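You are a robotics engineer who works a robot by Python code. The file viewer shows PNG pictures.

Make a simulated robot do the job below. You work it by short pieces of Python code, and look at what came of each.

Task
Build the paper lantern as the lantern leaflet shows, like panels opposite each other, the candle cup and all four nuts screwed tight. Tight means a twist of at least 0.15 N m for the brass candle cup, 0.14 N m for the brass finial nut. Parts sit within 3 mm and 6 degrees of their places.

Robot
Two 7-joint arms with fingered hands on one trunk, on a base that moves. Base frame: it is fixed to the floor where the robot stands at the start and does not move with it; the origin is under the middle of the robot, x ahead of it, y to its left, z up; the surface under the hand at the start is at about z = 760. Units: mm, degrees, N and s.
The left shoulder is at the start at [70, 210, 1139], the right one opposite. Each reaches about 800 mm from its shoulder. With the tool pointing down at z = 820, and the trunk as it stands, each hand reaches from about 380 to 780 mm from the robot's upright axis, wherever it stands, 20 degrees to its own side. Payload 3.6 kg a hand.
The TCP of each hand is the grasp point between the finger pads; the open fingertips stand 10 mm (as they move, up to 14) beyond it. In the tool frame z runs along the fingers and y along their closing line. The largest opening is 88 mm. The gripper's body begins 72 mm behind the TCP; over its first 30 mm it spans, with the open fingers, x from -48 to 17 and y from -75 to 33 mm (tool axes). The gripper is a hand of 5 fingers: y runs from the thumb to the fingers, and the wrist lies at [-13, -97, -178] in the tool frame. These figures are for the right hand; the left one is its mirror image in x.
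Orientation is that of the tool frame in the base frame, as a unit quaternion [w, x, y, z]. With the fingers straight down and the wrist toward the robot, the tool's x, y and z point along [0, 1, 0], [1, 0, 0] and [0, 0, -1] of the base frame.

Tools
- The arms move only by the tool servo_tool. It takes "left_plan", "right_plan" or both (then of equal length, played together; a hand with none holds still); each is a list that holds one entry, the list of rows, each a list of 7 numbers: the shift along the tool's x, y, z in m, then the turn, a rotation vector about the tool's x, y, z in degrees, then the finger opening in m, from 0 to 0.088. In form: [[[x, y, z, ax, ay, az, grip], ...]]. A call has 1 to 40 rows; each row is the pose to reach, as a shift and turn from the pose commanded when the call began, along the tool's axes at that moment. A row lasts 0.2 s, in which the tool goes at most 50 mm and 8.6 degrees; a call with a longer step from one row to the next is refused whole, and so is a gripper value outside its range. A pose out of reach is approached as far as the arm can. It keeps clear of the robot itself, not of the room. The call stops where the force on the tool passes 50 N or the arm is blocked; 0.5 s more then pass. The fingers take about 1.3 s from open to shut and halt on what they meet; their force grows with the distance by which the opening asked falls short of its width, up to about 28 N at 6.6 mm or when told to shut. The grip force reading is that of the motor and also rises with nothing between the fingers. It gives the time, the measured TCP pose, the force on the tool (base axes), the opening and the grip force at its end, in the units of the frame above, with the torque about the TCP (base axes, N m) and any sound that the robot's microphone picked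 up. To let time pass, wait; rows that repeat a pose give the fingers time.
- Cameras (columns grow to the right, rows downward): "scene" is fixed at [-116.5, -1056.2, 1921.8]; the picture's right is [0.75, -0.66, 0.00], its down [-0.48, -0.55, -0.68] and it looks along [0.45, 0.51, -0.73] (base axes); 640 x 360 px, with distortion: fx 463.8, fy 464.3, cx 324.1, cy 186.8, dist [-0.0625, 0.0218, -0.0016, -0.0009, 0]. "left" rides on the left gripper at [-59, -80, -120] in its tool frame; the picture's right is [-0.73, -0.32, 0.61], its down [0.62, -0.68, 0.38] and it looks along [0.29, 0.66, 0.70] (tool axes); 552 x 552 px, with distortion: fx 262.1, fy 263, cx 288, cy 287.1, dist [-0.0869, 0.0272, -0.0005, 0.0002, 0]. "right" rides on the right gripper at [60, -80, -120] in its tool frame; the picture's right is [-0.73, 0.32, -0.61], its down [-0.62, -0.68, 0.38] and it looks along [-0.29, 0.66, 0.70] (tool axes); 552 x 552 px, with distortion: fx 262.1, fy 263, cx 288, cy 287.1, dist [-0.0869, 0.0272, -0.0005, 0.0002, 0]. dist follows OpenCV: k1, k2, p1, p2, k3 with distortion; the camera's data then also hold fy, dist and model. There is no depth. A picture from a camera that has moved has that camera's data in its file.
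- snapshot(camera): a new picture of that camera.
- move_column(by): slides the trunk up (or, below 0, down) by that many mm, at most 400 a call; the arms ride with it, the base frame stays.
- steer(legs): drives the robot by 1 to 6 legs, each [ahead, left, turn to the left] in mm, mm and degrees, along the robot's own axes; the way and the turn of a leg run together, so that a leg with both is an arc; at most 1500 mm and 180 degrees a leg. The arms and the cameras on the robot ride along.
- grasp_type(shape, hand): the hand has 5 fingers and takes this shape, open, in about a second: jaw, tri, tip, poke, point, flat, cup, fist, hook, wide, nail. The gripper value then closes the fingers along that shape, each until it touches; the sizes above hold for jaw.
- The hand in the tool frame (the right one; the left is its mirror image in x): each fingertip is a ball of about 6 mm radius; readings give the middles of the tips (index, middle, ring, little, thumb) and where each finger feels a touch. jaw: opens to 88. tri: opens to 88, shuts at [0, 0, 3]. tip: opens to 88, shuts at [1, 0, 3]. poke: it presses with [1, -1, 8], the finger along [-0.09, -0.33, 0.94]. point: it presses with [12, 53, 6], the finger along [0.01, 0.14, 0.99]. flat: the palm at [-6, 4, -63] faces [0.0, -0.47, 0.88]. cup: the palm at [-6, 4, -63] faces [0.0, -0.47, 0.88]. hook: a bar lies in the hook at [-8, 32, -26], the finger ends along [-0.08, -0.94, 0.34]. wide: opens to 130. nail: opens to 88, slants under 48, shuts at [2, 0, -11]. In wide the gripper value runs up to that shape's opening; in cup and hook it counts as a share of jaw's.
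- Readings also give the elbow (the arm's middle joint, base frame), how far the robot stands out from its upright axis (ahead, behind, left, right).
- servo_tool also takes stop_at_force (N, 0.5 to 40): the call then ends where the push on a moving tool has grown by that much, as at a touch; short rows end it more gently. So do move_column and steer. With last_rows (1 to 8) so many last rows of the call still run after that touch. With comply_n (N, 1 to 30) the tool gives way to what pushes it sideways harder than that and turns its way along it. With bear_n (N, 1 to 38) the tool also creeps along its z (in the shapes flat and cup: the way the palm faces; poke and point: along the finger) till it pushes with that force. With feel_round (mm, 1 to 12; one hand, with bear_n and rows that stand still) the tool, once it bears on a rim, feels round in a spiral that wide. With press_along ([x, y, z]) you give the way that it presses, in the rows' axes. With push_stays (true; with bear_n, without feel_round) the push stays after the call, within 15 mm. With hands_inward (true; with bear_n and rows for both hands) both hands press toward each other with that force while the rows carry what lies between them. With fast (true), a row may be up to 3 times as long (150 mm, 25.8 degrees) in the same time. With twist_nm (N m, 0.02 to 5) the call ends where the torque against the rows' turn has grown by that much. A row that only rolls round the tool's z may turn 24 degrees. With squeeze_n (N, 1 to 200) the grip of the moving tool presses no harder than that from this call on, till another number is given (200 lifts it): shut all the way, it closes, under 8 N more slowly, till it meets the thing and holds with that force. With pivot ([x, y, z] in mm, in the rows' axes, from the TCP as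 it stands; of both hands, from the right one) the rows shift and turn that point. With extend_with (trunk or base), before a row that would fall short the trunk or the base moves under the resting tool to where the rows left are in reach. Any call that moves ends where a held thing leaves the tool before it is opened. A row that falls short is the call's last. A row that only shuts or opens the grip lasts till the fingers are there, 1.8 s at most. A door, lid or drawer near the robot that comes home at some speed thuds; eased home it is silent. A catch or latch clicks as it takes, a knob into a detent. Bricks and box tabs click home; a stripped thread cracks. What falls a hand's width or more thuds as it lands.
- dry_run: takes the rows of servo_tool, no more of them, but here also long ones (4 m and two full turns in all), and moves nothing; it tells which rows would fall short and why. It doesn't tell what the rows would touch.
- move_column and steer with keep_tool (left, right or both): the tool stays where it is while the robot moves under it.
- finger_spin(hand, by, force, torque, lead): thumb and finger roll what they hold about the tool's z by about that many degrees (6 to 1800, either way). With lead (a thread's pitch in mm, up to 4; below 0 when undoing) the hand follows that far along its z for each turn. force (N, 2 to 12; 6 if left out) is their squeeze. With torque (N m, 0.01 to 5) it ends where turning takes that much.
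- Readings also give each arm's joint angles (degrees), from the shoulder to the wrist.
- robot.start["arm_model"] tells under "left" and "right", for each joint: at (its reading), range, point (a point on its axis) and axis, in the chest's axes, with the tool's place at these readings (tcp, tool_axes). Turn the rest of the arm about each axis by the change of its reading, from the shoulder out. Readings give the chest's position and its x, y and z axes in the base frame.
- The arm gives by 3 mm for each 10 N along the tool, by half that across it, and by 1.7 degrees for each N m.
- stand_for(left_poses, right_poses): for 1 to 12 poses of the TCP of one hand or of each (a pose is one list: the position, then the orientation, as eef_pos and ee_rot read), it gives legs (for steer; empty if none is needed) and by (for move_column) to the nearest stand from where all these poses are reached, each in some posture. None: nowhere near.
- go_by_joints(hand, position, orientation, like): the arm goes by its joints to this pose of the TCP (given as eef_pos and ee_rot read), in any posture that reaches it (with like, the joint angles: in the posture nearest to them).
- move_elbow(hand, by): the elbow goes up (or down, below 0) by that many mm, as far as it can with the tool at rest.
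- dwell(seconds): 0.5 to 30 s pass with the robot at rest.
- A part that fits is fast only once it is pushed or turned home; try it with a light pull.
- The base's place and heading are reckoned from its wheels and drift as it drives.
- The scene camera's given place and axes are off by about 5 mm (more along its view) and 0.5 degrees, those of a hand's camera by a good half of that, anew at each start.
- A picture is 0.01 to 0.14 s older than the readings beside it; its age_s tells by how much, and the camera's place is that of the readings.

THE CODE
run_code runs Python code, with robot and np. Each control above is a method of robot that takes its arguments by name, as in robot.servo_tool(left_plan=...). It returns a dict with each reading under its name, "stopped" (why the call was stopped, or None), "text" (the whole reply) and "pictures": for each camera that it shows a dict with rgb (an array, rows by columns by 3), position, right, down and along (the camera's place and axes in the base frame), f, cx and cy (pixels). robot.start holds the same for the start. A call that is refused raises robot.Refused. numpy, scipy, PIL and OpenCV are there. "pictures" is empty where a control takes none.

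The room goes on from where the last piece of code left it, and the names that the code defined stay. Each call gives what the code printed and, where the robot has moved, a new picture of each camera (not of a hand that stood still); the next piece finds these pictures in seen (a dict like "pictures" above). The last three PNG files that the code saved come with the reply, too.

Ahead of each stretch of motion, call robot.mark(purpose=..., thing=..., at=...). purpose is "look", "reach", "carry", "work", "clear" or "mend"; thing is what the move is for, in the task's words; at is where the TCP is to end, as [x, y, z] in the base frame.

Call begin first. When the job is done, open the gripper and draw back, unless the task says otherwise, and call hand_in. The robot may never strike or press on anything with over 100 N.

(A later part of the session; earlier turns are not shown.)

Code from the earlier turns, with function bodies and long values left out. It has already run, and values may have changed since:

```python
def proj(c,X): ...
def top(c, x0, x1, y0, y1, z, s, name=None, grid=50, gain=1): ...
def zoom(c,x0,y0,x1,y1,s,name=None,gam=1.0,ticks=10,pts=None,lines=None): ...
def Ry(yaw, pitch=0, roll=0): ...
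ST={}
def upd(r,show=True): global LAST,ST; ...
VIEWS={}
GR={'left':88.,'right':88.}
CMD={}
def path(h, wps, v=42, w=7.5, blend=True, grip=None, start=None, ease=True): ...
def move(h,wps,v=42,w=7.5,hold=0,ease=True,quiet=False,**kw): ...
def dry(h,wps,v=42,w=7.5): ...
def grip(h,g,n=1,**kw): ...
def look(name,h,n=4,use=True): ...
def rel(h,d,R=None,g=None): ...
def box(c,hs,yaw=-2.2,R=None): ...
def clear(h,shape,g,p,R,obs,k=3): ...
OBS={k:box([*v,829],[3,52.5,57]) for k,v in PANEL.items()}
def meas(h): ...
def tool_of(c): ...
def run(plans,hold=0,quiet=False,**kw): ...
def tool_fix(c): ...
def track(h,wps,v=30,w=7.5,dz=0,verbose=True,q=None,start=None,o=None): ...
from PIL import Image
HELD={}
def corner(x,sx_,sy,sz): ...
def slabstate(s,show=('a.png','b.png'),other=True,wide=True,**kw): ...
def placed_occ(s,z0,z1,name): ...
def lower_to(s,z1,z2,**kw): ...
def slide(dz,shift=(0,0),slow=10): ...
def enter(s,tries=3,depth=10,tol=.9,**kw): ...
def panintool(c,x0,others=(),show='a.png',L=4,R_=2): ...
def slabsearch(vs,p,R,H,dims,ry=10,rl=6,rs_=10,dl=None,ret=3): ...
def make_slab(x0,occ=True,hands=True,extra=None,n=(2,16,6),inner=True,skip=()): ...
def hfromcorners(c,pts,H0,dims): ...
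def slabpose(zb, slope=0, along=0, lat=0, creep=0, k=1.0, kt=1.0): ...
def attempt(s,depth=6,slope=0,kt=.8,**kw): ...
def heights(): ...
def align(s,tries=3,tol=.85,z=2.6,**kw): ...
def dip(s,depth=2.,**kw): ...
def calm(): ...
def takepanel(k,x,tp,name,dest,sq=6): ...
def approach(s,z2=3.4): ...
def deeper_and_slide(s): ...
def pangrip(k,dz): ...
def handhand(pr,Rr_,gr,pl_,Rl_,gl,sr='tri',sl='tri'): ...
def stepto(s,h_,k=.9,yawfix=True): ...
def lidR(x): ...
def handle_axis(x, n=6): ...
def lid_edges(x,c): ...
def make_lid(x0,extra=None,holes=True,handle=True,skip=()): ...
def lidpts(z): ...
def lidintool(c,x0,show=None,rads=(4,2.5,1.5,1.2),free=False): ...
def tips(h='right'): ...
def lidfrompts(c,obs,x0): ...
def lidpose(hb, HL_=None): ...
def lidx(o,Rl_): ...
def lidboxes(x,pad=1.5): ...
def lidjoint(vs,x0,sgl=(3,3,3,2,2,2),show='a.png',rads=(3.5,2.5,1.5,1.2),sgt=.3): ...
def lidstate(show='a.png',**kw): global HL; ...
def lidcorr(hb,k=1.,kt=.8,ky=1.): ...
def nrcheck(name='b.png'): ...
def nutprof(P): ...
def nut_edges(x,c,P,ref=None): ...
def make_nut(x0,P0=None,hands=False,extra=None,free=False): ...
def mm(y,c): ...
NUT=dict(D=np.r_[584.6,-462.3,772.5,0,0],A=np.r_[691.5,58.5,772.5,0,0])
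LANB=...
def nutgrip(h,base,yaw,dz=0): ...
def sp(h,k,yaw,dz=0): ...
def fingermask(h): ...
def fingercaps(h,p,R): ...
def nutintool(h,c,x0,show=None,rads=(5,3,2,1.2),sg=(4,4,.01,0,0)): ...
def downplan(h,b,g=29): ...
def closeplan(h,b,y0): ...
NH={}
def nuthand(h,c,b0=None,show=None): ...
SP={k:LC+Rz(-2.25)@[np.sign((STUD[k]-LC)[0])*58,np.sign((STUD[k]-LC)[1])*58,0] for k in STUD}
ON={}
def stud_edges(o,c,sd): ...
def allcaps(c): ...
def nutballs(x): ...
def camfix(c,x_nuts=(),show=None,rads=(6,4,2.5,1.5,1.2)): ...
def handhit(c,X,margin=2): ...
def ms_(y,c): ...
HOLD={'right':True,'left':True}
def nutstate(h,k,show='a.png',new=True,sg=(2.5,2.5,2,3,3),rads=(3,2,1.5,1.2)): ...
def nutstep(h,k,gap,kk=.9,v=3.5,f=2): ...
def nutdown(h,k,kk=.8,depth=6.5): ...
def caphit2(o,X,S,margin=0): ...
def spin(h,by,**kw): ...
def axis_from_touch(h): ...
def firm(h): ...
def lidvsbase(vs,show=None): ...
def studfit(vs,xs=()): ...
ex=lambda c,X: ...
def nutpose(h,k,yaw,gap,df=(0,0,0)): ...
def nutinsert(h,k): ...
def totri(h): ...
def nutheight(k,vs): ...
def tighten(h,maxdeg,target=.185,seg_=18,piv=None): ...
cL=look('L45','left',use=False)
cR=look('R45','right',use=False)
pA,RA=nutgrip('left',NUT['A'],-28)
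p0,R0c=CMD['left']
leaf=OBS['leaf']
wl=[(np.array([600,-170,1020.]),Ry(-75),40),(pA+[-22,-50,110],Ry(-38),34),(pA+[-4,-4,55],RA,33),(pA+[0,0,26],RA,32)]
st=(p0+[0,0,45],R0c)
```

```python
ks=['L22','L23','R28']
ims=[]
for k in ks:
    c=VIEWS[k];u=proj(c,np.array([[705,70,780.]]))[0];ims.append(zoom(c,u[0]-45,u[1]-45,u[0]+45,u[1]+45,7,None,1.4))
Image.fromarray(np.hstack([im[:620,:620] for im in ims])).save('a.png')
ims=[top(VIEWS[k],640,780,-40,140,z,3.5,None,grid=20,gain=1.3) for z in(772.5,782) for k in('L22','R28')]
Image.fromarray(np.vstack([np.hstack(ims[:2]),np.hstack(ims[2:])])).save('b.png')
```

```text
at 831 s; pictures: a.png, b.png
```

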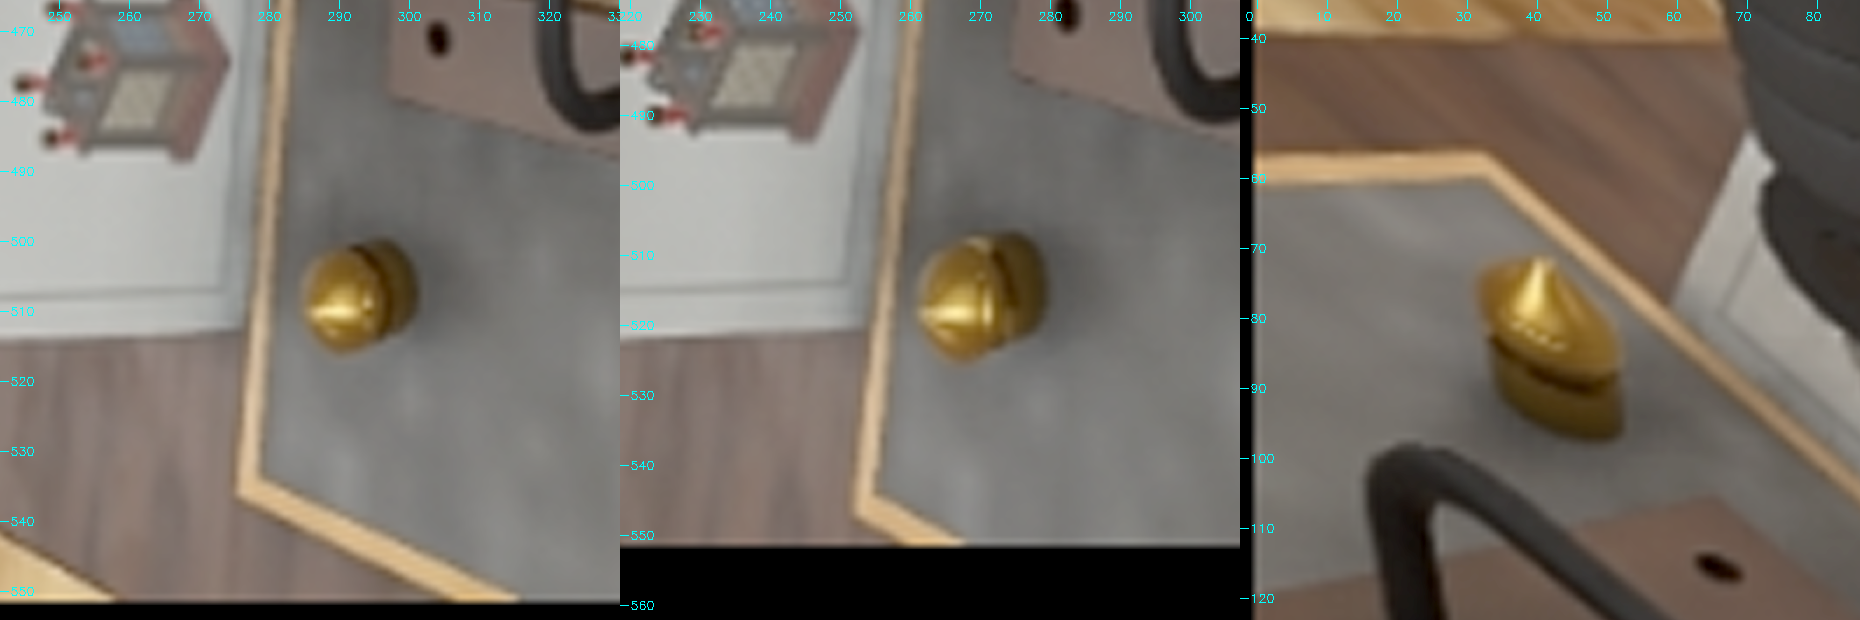

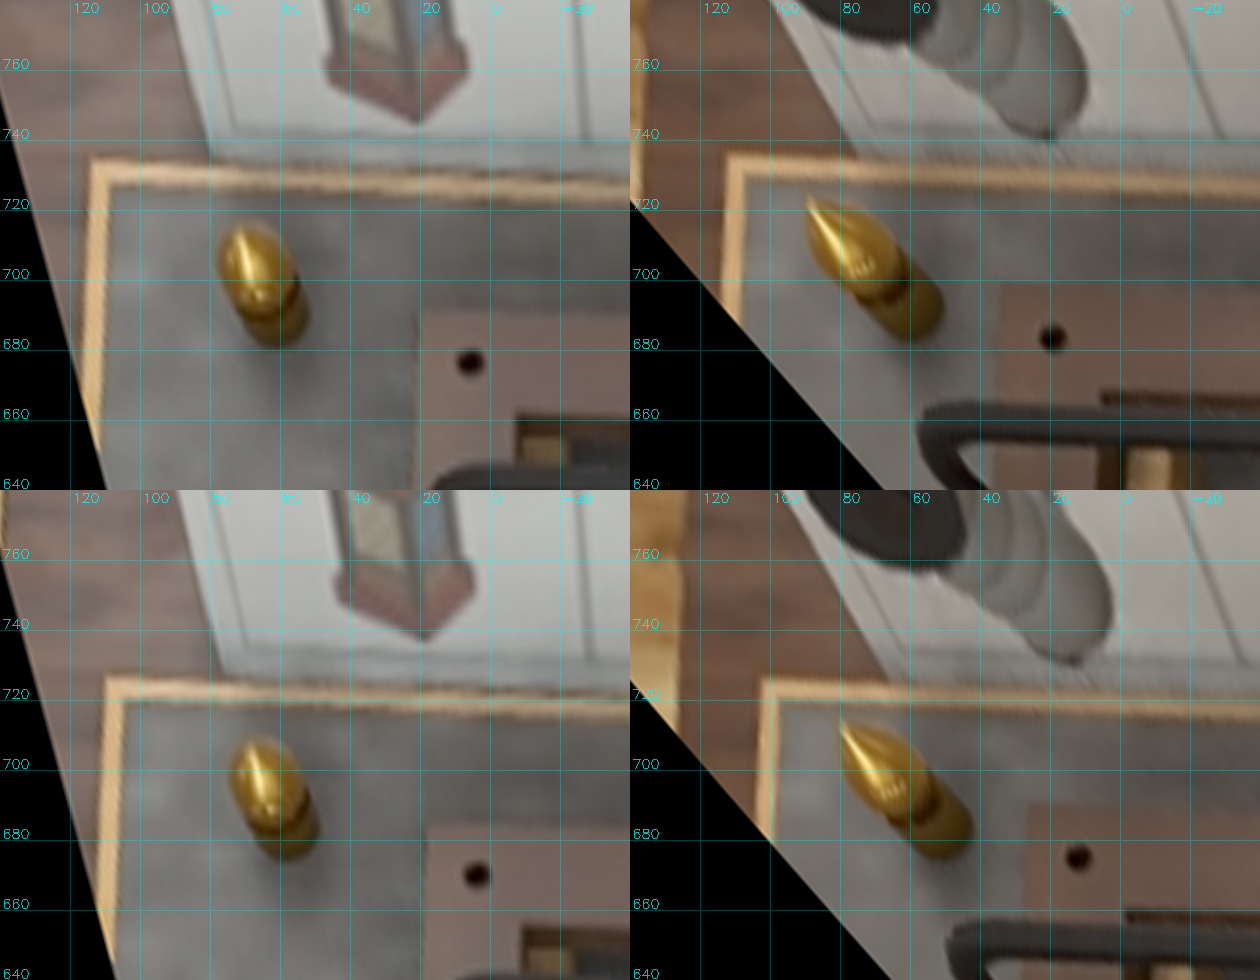

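```python
NUT['A'][:2]=691.5,60.2
pA,RA=nutgrip('left',NUT['A'],-30)
robot.mark(purpose='reach',thing='brass finial nut',at=list(map(float,pA)))
r=move('left',[(p0+[2,-1,24],R0c,0),(p0+[6,4,50],R0c,30)],v=13,squeeze_n=200)
upd(robot.grasp_type(shape='tip',hand='left'),False);GR['left']=88
wl=[(np.array([600,-170,1020.]),Ry(-75),50),(pA+[-22,-50,110],Ry(-38),34),(pA+[-4,-4,55],RA,33),(pA+[0,0,27],RA,32)]
r=move('left',wl,v=34,w=7)
cL=look('L46','left');xA,bA=nutintool('left',cL,NUT['A'],'a.png')
```

```text
t 833.2 stopped: None {}
left pos [ 569.76 -302.59 1036.24] dcmd [-1.72 -1.2  -2.31] drot [ 0.41 -0.32 -0.34] F [0.4, -0.5, 0.8] M [-0.02, -0.01, 0.02] w 27.4 gf 0.1 
   q [87.0, 20.9, -92.5, 66.2, 122.0, -68.4, -67.1] elbow [411.3, -5.0, 1240.0]
  | left joints allow a turn about the tool's z of: [20.0, -50.0]
t 839.0 stopped: None {}
left pos [693.39  61.44 814.59] dcmd [1.79 1.07 0.09] drot [ 0.53 -0.23 -0.53] F [-0.5, -0.7, 0.3] M [-0.02, -0.01, -0.01] w 34.4 gf 0.1 
   q [61.0, 40.2, -89.1, 35.3, 123.9, -31.9, -51.6] elbow [355.1, 95.1, 1133.1]
  | left joints allow a turn about the tool's z of: [0.0, 0.0]
left nut [690.96  61.44 772.5    0.     0.  ] base in tool [-1.83 -1.46 43.63] score 4.58 27
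at 839 s; pictures: scene, left, a.png
```

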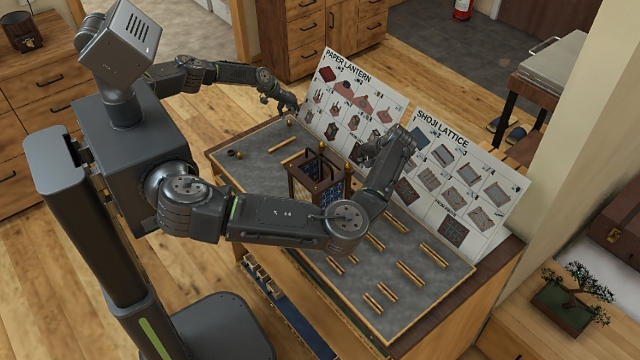

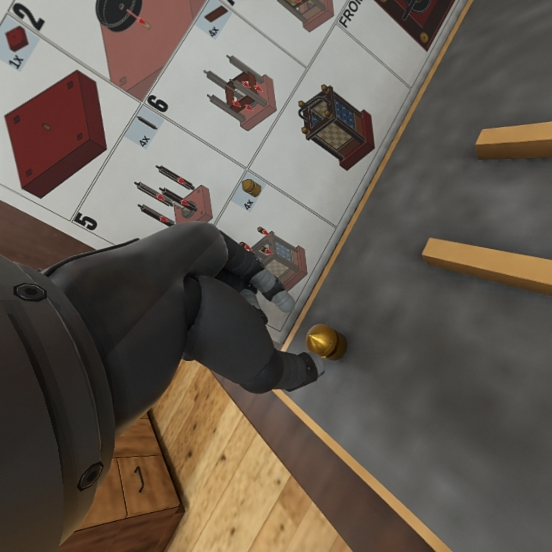

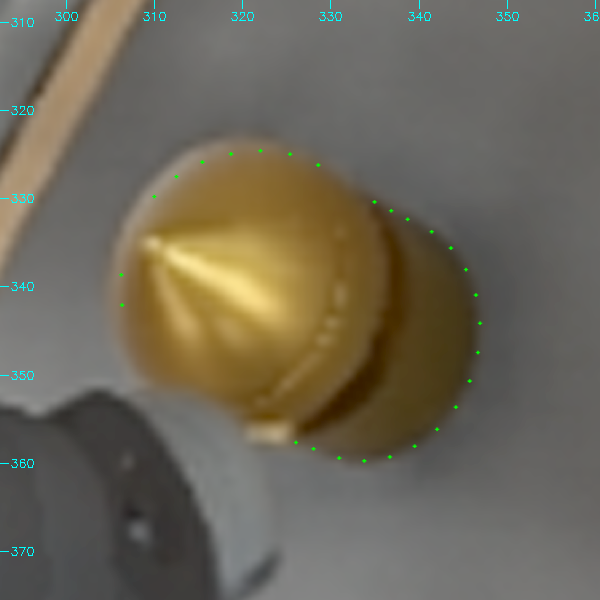

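```python
def picknut(h,x,b,dest):
    r=run({h:downplan(h,b,29)},stop_at_force=3)
    if r['stopped']: return False
    c=look('tmp'+h[0],h,use=False);x,b=nutintool(h,c,x)
    b[2]=(b[2]+meas(h)[0][2]-772.5)/2
    r=run({h:closeplan(h,b,-.5)},squeeze_n=6)
    if ST[h+'_gripper_force']<2: r=grip(h,0)
    robot.mark(purpose='carry',thing='brass finial nut',at=list(map(float,SP[dest]+[0,0,19])))
    r=move(h,[rel(h,[0,0,22])],v=7,ease=False,stop_at_force=5)
    c=look('tmp'+h[0],h,use=False);nuthand(h,c,show='a.png');HOLD[h]=True;return True
bA[2]=42.3
picknut('left',xA,bA,'NR')
```

```text
t 841.9 stopped: None {}
left pos [692.7   58.54 786.99] dcmd [ 1.94 -1.28 -0.21] drot [ 0.53 -0.23 -0.68] F [-0.6, 0.2, -0.2] M [-0.01, 0.02, 0.02] w 27.9 gf 0.0 
   q [58.1, 26.4, -82.5, 8.6, 133.7, -39.2, -70.8] elbow [368.5, 29.4, 1110.9]
  | left joints allow a turn about the tool's z of: [0.0, 0.0]
left nut [690.32  60.61 772.5    0.     0.  ] base in tool [-0.06 -3.15 14.21] score 4.43 20
t 843.5 stopped: None {}
left pos [689.59  60.93 787.99] dcmd [ 0.61 -0.04  0.21] drot [ 0.48 -0.13 -0.37] F [-0.3, 0.0, -0.4] M [-0.03, 0.01, -0.03] w 17.3 gf 5.7 
   q [58.2, 33.3, -88.5, 22.2, 133.9, -33.7, -63.7] elbow [359.0, 65.3, 1116.9]
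  | left_touch: [[0.3, 9.7, 4.1], -, -, -, [-0.1, -10.5, 3.1]]
  | left joints allow a turn about the tool's z of: [0.0, 0.0]
t 844.9 stopped: None {}
left pos [689.49  60.23 810.39] dcmd [ 0.51 -0.75  0.61] drot [ 0.63 -0.17 -0.37] F [0.0, 0.1, -1.1] M [0.0, -0.04, -0.02] w 15.9 gf 6.2 
   q [61.6, 40.4, -93.5, 35.8, 128.9, -30.0, -53.3] elbow [355.0, 99.8, 1135.4]
  | left_touch: [[0.0, 10.2, 4.0], -, -, -, [1.8, -9.7, 3.0]]
  | left joints allow a turn about the tool's z of: [10.0, 0.0]
left nut [689.61  62.42 794.67   1.07   0.38] base in tool [ 1.04 -0.2  15.09] score 5.22 19
tips [[0.2, 13.0, 3.6], [-0.2, -13.3, 1.3]] mid [ 0.   -0.15  2.45]
at 845 s; pictures: scene, left, a.png
```

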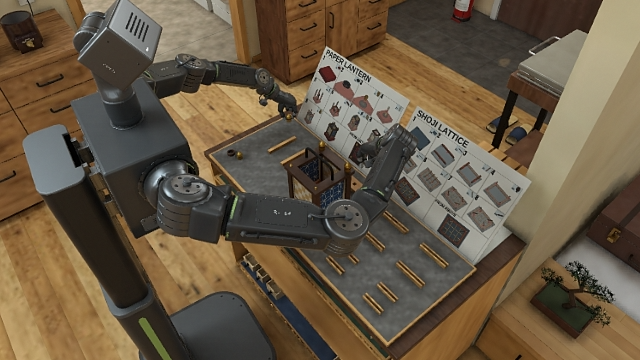

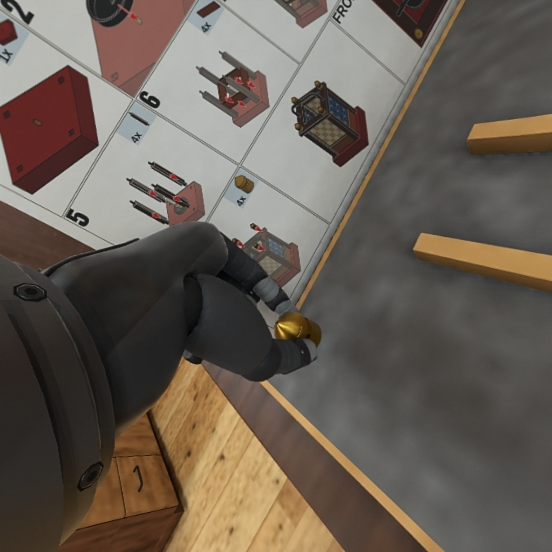

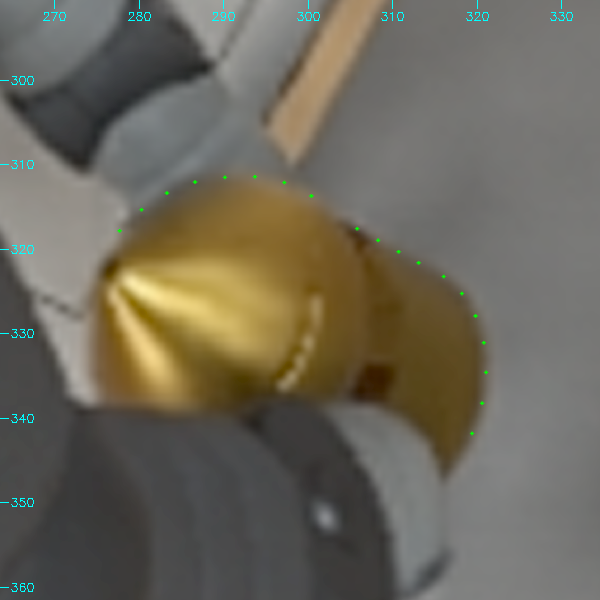

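```python
NH['left']=np.array([.9,0,15.3])
pF,RF=nutpose('left','NR',-32,6.5,(-1.5,-1.3,1.5));pF=pF+[1.2,0,2]
p0,R0c=CMD['left']
wl=[(p0+[-35,-30,85],R0c),(np.array([490,-170,1030.]),RF),(np.array([432,-280,1045.]),RF),(pF+[-3,25,25],RF),(pF,RF)]
ob=dict(LANB,leaf=leaf,**{k:box(SP[k]+[0,0,15],[10,10,15]) for k in ON})
print(min(clear('left','tip',16,p,R,ob,1)[0] for p,R,g in path('left',wl,v=8)),track('left',wl+[(pF-[0,0,15],RF)],verbose=False))
rr=dry('left',wl+[(pF-[0,0,15],RF)],v=32)
if 'every row' in rr['text']:
    r=move('left',wl,v=32);print(tips('left').tolist())
    e=nutstate('left','NR');studfit(HELD['vs'],[HELD['nx']]);e=nutstate('left','NR',new=False)
```

```text
(18.9, 'bar', 'f3') (np.float64(0.0), np.float64(12.8), array([  94,    8, -110,  109,   47,  -66,   92]))
22 every row is in reach
left fingertips at the last pose, as now bent (base frame): [[441.0, -404.0, 982.0], [432.0, -390.0, 1034.0], [438.0, -378.0, 1040.0], [442.0, -369.0, 1044.0], [418.0, -390.0, 983.0]]
t 850.8 stopped: None {}
left pos [ 431.79 -396.63  997.42] dcmd [-4.05  0.18 -5.62] drot [ 0.37 -0.2  -0.47] F [0.0, -0.1, -0.5] M [0.0, -0.01, 0.0] w 15.8 gf 5.3 
   q [94.0, 9.1, -109.3, 111.4, 47.1, -67.9, 91.6] elbow [414.1, -66.0, 1271.7]
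  | left_touch: [[0.1, 11.0, 3.0], -, -, -, [-0.1, -8.9, 1.9]]
  | left joints allow a turn about the tool's z of: [50.0, -70.0]
[[-0.3, 13.8, 3.6], [7.5, -1.6, -48.6], [-1.3, -13.1, 1.9]]
NR: nut-stud tip [-3.14  0.37  2.69] tilt [0.25 1.49] in tool [ 0.49  0.52 15.62] stud shift [0. 0.] n [20, 19] score 4.99 cam [[-1.4, -1.6, 1.3, -0.1, -0.1, -0.2], [-0.3, -0.2, 3.5, -0.0, 0.0, 0.1]]
{'NL': [-0.14, 0.42, 0.27], 'NR': [0.0, 0.0, 0.0]}
NR: nut-stud tip [-3.23 -0.26  2.61] tilt [0.47 1.49] in tool [ 0.49  0.52 15.66] stud shift [0. 0.] n [20, 18] score 5.07 cam [[-1.4, -1.6, 1.3, -0.1, -0.0, -0.2], [-0.3, -0.2, 3.5, -0.0, 0.0, 0.1]]
at 851 s; pictures: scene, left, a.png
```

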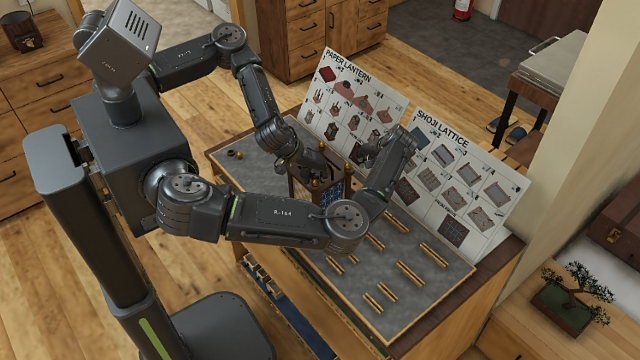

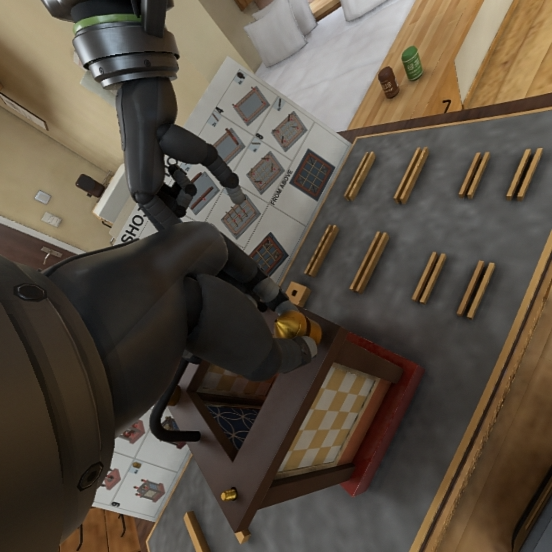

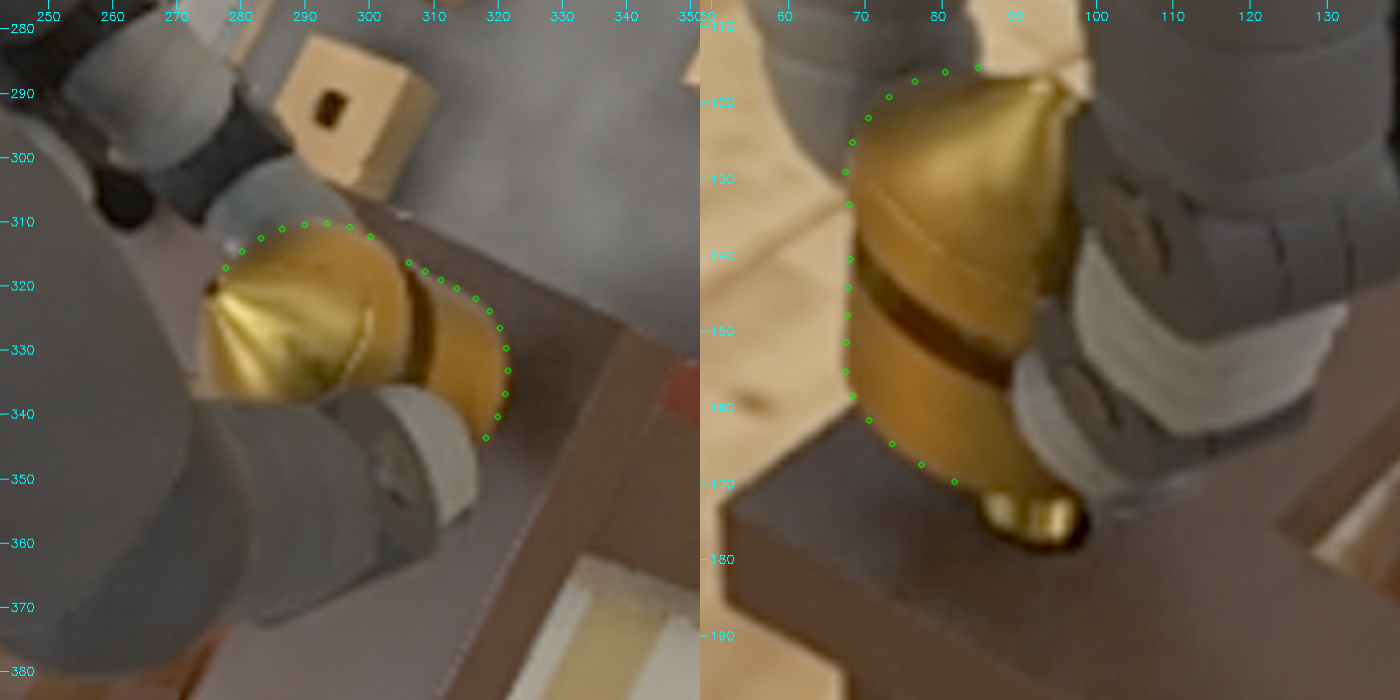

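```python
def nohands(f,*a,**k):
    global allcaps
    ac=allcaps
    allcaps=lambda c:fingercaps(c['cam'],*(tool_fix(c) if 'fix' in c else tool_of(c)))
    try: return f(*a,**k)
    finally: allcaps=ac
vs45=[nohands(camfix,VIEWS[k]) for k in('L45','R45')];print([c['dfix'] for c in vs45])
nohands(studfit,vs45)
e=nutstate('left','NR',new=False)
```

```text
[array([-0.76, -1.19,  0.93,  0.24, -0.07,  0.21]), array([ 0.8 , -0.76,  2.59, -0.07, -0.02,  0.01])]
{'NL': [0.18, 0.41, -0.36], 'NR': [-0.74, -0.1, 0.23]}
NR: nut-stud tip [-2.49 -0.16  2.61] tilt [0.47 1.49] in tool [ 0.49  0.52 15.66] stud shift [0. 0.] n [20, 18] score 5.07 cam [[-1.4, -1.6, 1.3, -0.1, -0.0, -0.2], [-0.3, -0.2, 3.5, -0.0, 0.0, 0.1]]
at 851 s; pictures: a.png
```

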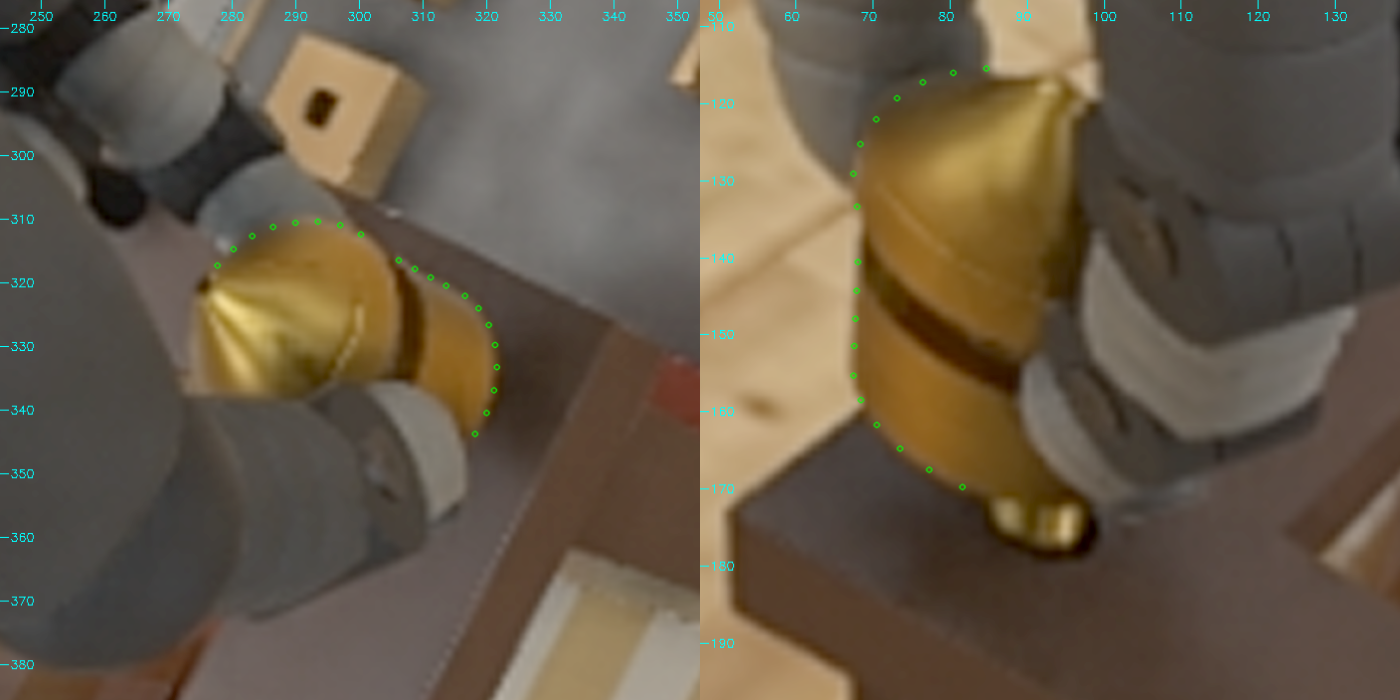

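```python
r,e=nutstep('left','NR',1.8,kk=.55,v=2)
for i in range(3):
    if np.linalg.norm(e[:2])<.6: break
    r,e=nutstep('left','NR',max(min(e[2],1.5)-.2,.9),kk=.75,v=2)
if np.linalg.norm(e[:2])<.75: r,e=nutdown('left','NR',kk=.8,depth=5.5)
```

```text
t 851.5 None F  [[-1.2, 13.1, 4.3], [-0.3, -12.4, 2.4]] [-3.6  1.5 -4.7]
NR: nut-stud tip [-1.59  0.89  1.68] tilt [1.54 2.45] in tool [ 0.49 -0.13 16.01] stud shift [0. 0.] n [20, 21] score 5.06 cam [[-0.2, -1.2, 2.1, -0.2, -0.2, -0.2], [-0.2, -0.1, 3.5, -0.0, 0.1, 0.1]]
t 852.2 None F  [[-1.2, 13.1, 4.3], [-0.3, -12.4, 2.4]] [-4.1  2.8 -4.7]
NR: nut-stud tip [0.81 0.22 1.66] tilt [0.3  1.02] in tool [ 0.47  0.1  16.  ] stud shift [0. 0.] n [20, 22] score 4.73 cam [[-0.9, -0.5, 1.3, -0.1, -0.1, -0.1], [-0.2, -0.1, 3.4, -0.0, -0.0, 0.1]]
t 852.8 None F  [[-1.2, 13.1, 4.3], [-0.3, -12.4, 2.4]] [-3.   1.4 -5.5]
NR: nut-stud tip [ 1.15 -0.2   1.11] tilt [0.35 1.17] in tool [ 0.36  0.08 15.82] stud shift [0. 0.] n [20, 19] score 4.93 cam [[-1.0, -1.3, 0.7, -0.2, -0.1, -0.1], [-0.2, -0.2, 3.4, -0.0, 0.1, 0.2]]
t 853.6 None F  [[-1.2, 13.1, 4.3], [-0.8, -12.3, 1.6]] [-4.2  0.2 -5. ]
NR: nut-stud tip [-0.76 -1.55  1.25] tilt [1.06 1.7 ] in tool [-0.14 -0.06 15.57] stud shift [0. 0.] n [20, 21] score 5.06 cam [[-1.6, -1.7, 1.6, -0.2, -0.1, -0.2], [-0.3, -0.1, 3.4, 0.0, 0.1, 0.1]]
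at 854 s; pictures: scene, a.png
```

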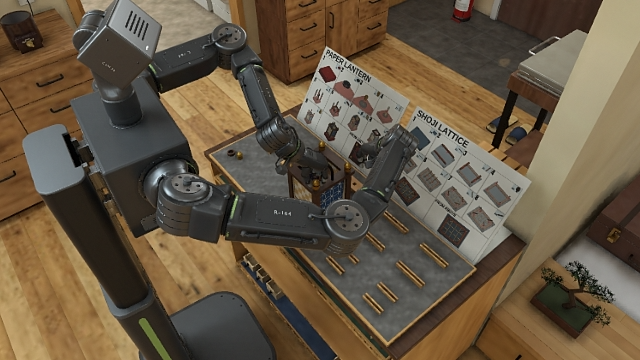

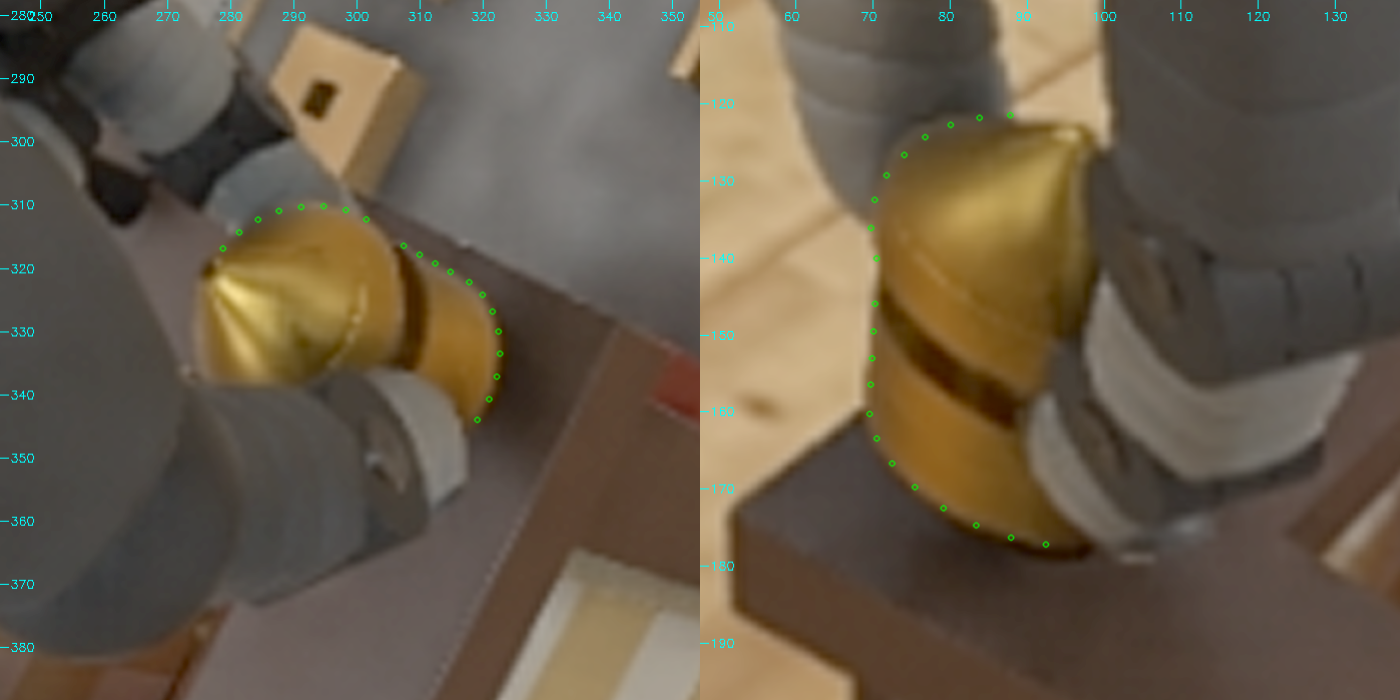

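```python
r,e=nutdown('left','NR',kk=.65,depth=5.5)
```

```text
t 854.9 stopped: None {}
left pos [ 434.09 -395.22  991.22] dcmd [-3.34  1.17 -3.33] drot [ 0.37 -0.2  -0.47] F [0.6, -2.0, -0.2] M [-0.05, -0.03, -0.03] w 15.2 gf 5.9 
   q [93.1, 9.3, -109.8, 110.9, 46.0, -67.4, 91.5] elbow [415.2, -64.5, 1267.8]
  | left_touch: [[-0.1, 10.0, 4.0], -, -, -, [-1.3, -9.8, 1.3]]
  | left joints allow a turn about the tool's z of: [50.0, -70.0]
[[-0.6, 12.9, 3.0], [-0.6, -13.8, 1.7]]
NR: nut-stud tip [ 0.05  0.38 -3.84] tilt [-0.36 -0.66] in tool [ 0.56  0.37 15.69] stud shift [0. 0.] n [20, 20] score 4.65 cam [[-1.6, -1.4, 1.3, -0.1, -0.2, -0.3], [-0.3, 0.2, 3.5, -0.0, 0.2, -0.0]]
at 855 s; pictures: scene, left, a.png
```

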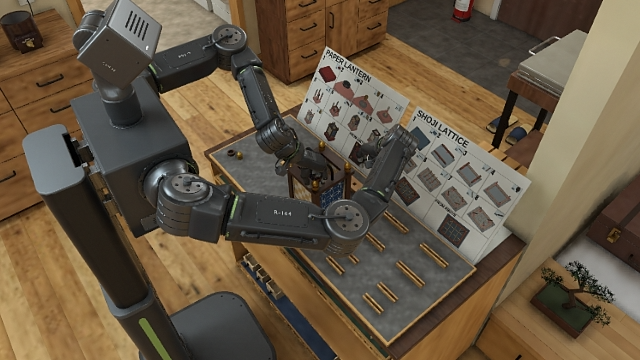

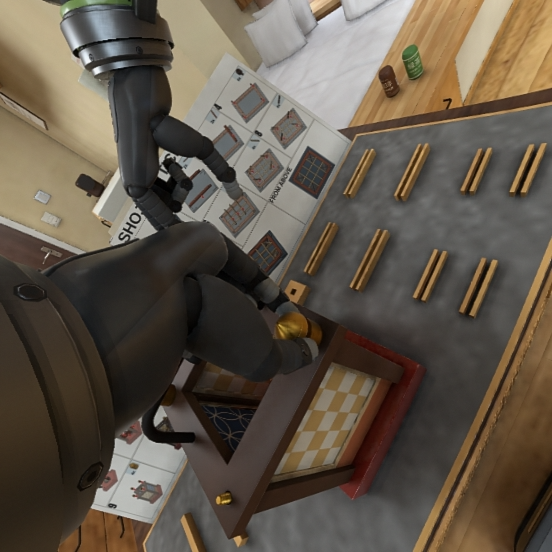

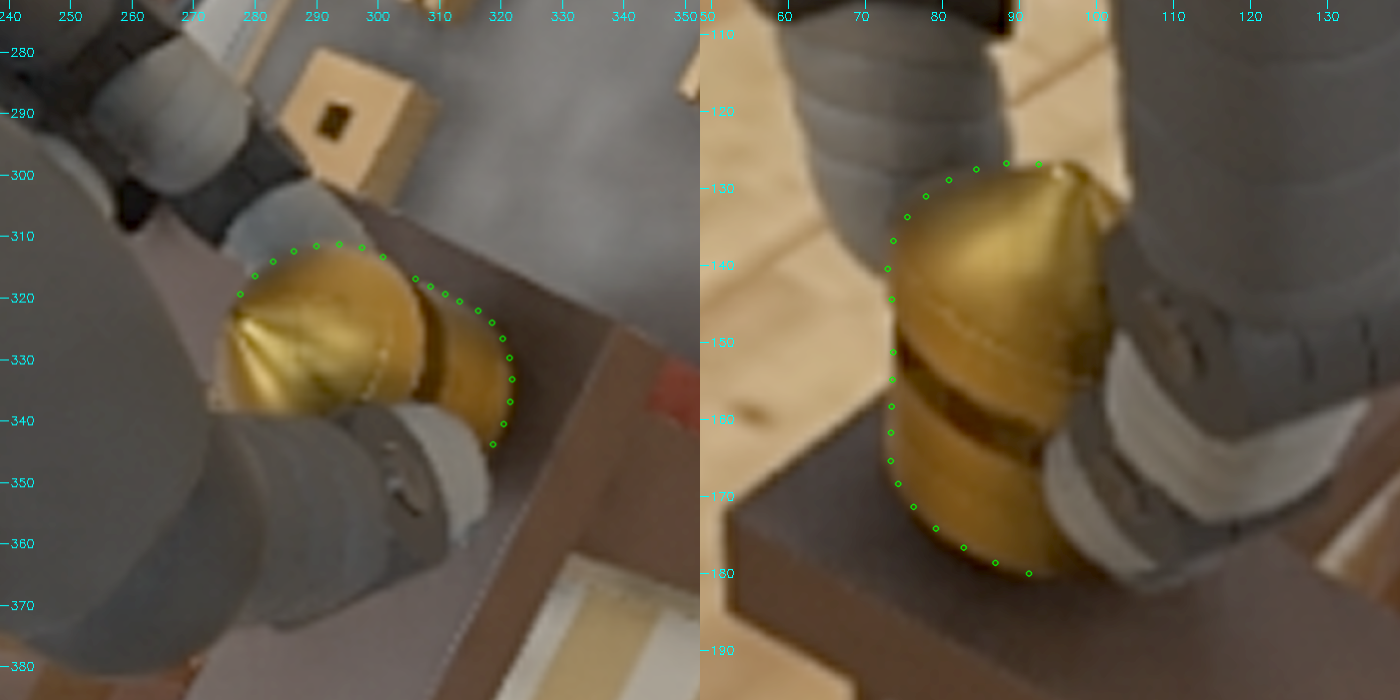

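```python
robot.mark(purpose='work',thing='brass finial nut',at=list(map(float,meas('left')[0]-[0,0,4])))
r=spin('left',1100,force=6,torque=0.055)
e=nutstate('left','NR')
```

```text
['fingers rolled: 1044.0', 'strokes: 30']
t 914.3 stopped: None {}
left pos [ 434.49 -395.02  988.62] dcmd [-2.94  1.37 -3.33] drot [ 0.37 -0.2  -0.47] F [0.5, 0.6, -0.2] M [0.01, 0.02, 0.01] w 23.7 gf 0.1 
   q [92.7, 9.2, -110.0, 110.7, 45.7, -67.3, 91.5] elbow [417.0, -64.9, 1267.8]
  | fingers rolled: 1044.0
  | strokes: 30
[[-3.8, 17.6, 2.9], [3.0, -16.8, 1.4]]
NR: nut-stud tip [ 1.01  0.32 -6.52] tilt [-0.5   1.37] in tool [ 0.88  1.54 15.11] stud shift [0. 0.] n [20, 19] score 3.55 cam [[-1.2, -0.8, 1.3, -0.2, -0.1, -0.3], [0.0, 0.1, 3.5, 0.0, 0.2, -0.0]]
at 914 s; pictures: scene, left, a.png
```

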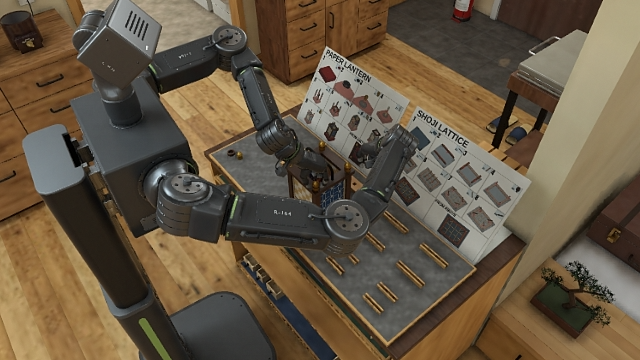

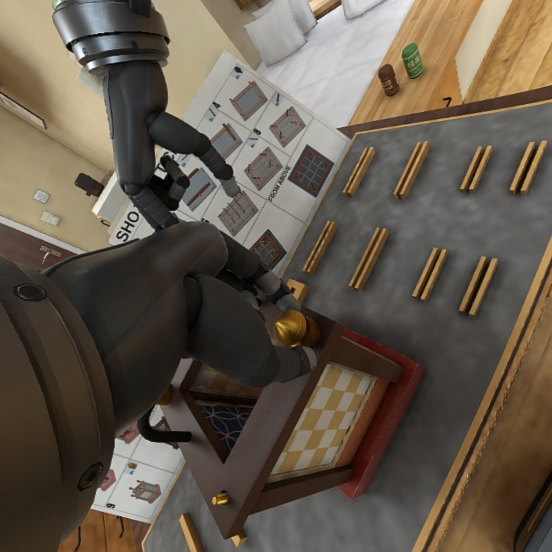

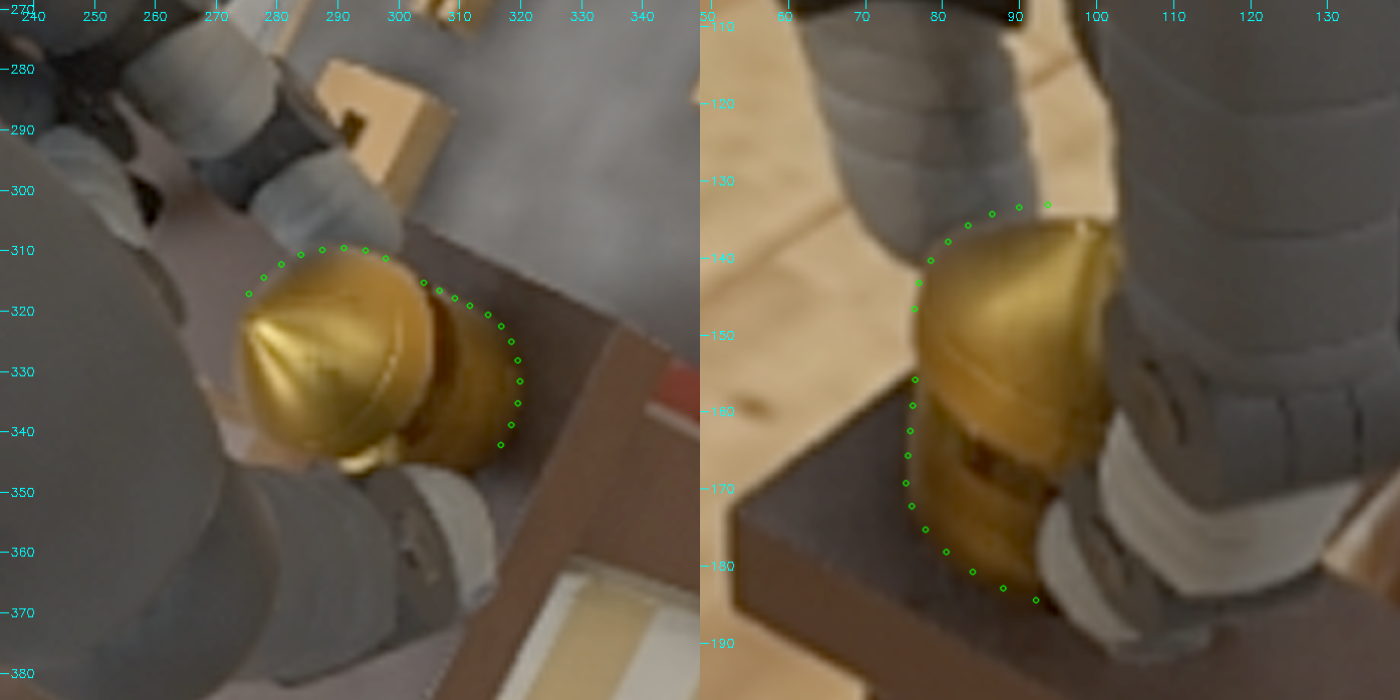

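```python
r=spin('left',600,force=7,torque=0.055)
NH['left'][2]=16.3;e=nutstate('left','NR')
```

```text
['fingers rolled: 130.0', 'strokes: 4', 'stopped: the twist at the wrist rose to the torque asked for']
t 925.2 stopped: the twist at the wrist rose to the torque asked for {}
left pos [ 434.29 -394.32  987.72] dcmd [-3.14  2.07 -3.33] drot [ 0.37 -0.2  -0.37] F [-0.3, 0.7, -0.1] M [0.01, -0.01, 0.01] w 18.7 gf 0.1 
   q [92.6, 9.1, -110.0, 110.5, 45.6, -67.2, 91.5] elbow [415.9, -64.3, 1264.8]
  | left_mean force: [0.34, -0.39, 0.28]
  | right_mean force: [-0.16, 0.02, -0.04]
  | fingers rolled: 130.0
  | strokes: 4
  | stopped: the twist at the wrist rose to the torque asked for
[[-5.1, 17.9, 3.9], [5.5, -17.2, 2.9]]
NR: nut-stud tip [ 1.39  0.44 -7.44] tilt [ 0.43 -1.79] in tool [ 0.54  1.38 15.36] stud shift [0. 0.] n [19, 18] score 3.83 cam [[-0.0, -0.8, 1.7, -0.2, -0.2, -0.2], [-0.2, -0.4, 3.4, -0.0, 0.1, 0.2]]
at 925 s; pictures: scene, left, a.png
```

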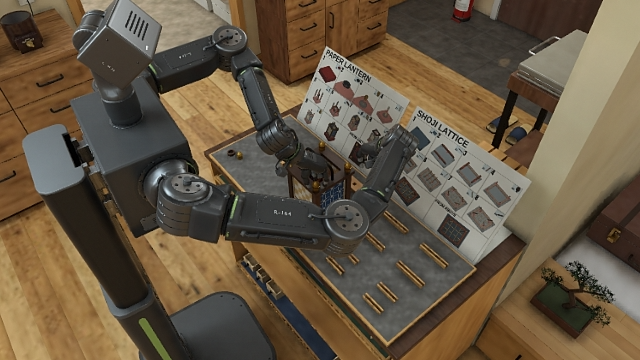

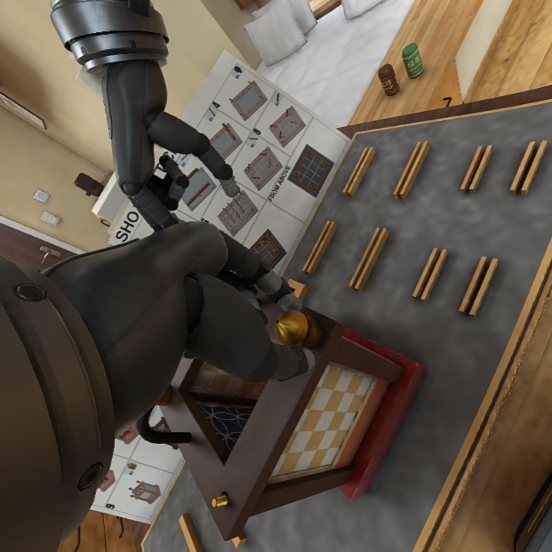

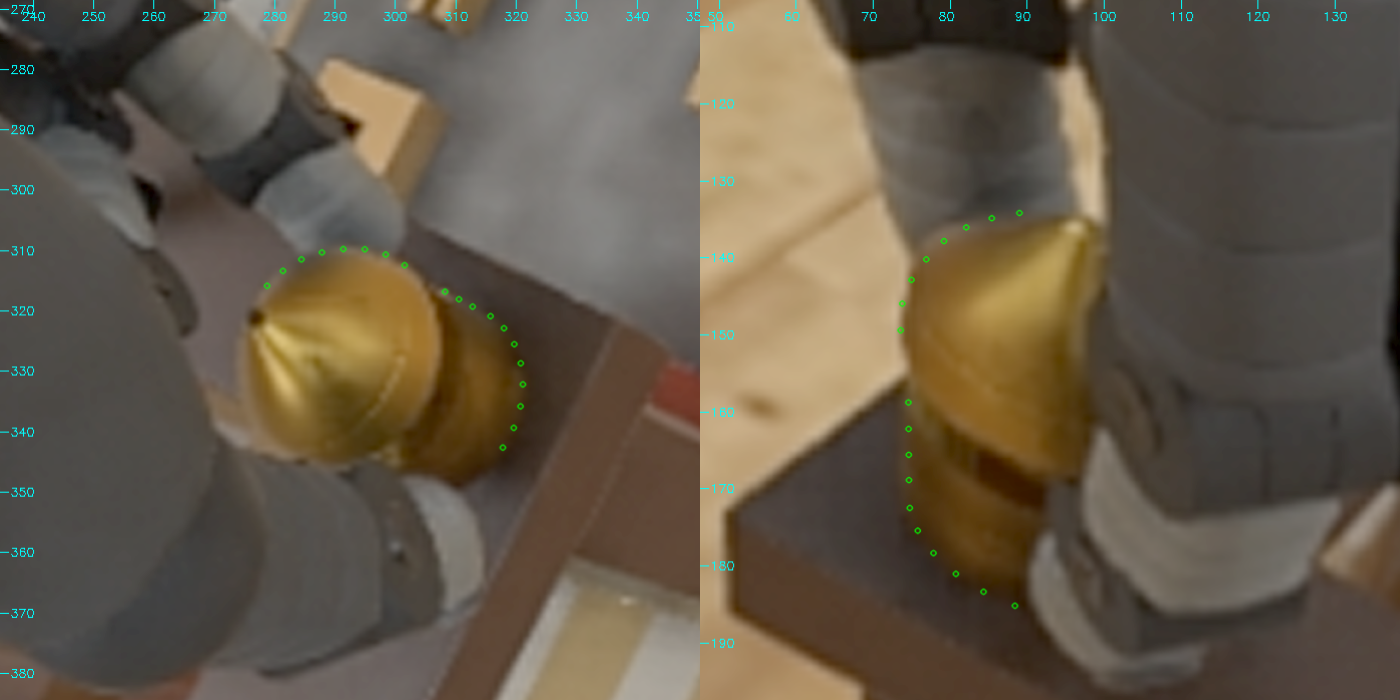

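```python
ON['NR']=True;HOLD['left']=False
pB,RB=nutgrip('left',NUT['B'],-8)
p0,R0c=CMD['left']
wl=[(np.array([430,-300,1050.]),R0c,30),(np.array([432,-200,1030.]),Ry(-26),32),(pB+[-4,-40,110],Ry(-12),32),(pB+[0,-3,55],RB,32),(pB+[0,0,29],RB,32)]
st=(p0+[-2,0,36],R0c,28)
ob=dict(LANB,ring=box([432,69,779],[11,11,7]),**{k:box(SP[k]+[0,0,15],[10,10,15]) for k in ON if k!='NR'})
print(clear('left','tip',29,pB,RB,ob,1),min(clear('left','tip',30,p,R,ob,1)[0] for p,R,g in path('left',wl,v=8,start=st[:2])),track('left',[st]+wl+[(pB,RB)],verbose=False))
rr=dry('left',[st]+wl+[(pB,RB)],v=32)
if 'every row' in rr['text']:
    robot.mark(purpose='clear',thing='brass finial nut',at=list(map(float,st[0])))
    r=run({'left':[rel('left',[0,0,0],g=28)]+path('left',[(p0+[0,0,5],R0c,28),st],v=12,ease=False,start=(p0,R0c))},stop_at_force=4,squeeze_n=200)
    if not r['stopped']:
        robot.mark(purpose='reach',thing='brass finial nut',at=list(map(float,pB)))
        r=move('left',wl,v=34)
        cL=look('L47','left');xB,bB=nutintool('left',cL,NUT['B'],'a.png')
```

```text
[(11.5, 'ring', 'thumb')] (27.6, 'ring', 'thumb') (np.float64(0.0), np.float64(3.7), array([ 13,  71, -62, 109,   5, -37,  77]))
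20 every row is in reach
left fingertips at the last pose, as now bent (base frame): [[462.0, 31.0, 783.0], [441.0, 44.0, 827.0], [442.0, 58.0, 833.0], [443.0, 67.0, 839.0], [427.0, 42.0, 784.0]]
t 927.8 stopped: None {}
left pos [ 433.19 -395.22 1022.92] dcmd [-2.24  1.17 -4.13] drot [ 0.37 -0.2  -0.37] F [0.3, 0.6, 0.8] M [0.01, -0.05, 0.04] w 28.5 gf 0.1 
   q [96.8, 9.9, -107.2, 112.6, 50.9, -68.8, 90.1] elbow [416.4, -60.2, 1288.3]
  | left joints allow a turn about the tool's z of: [50.0, -70.0]
t 932.4 stopped: None {}
left pos [445.04  37.33 815.26] dcmd [-0.19  1.57 -1.24] drot [ 0.23 -0.27 -0.46] F [0.5, 0.7, 0.0] M [0.01, -0.02, 0.02] w 32.3 gf 0.1 
   q [71.9, 74.9, -126.6, 115.1, -1.9, -37.2, 99.6] elbow [239.6, 230.1, 1208.2]
  | left joints allow a turn about the tool's z of: [320.0, -100.0]
left nut [444.84  35.87 772.5    0.     0.  ] base in tool [-0.93  0.2  41.86] score 4.70 25
at 932 s; pictures: scene, left, a.png
```

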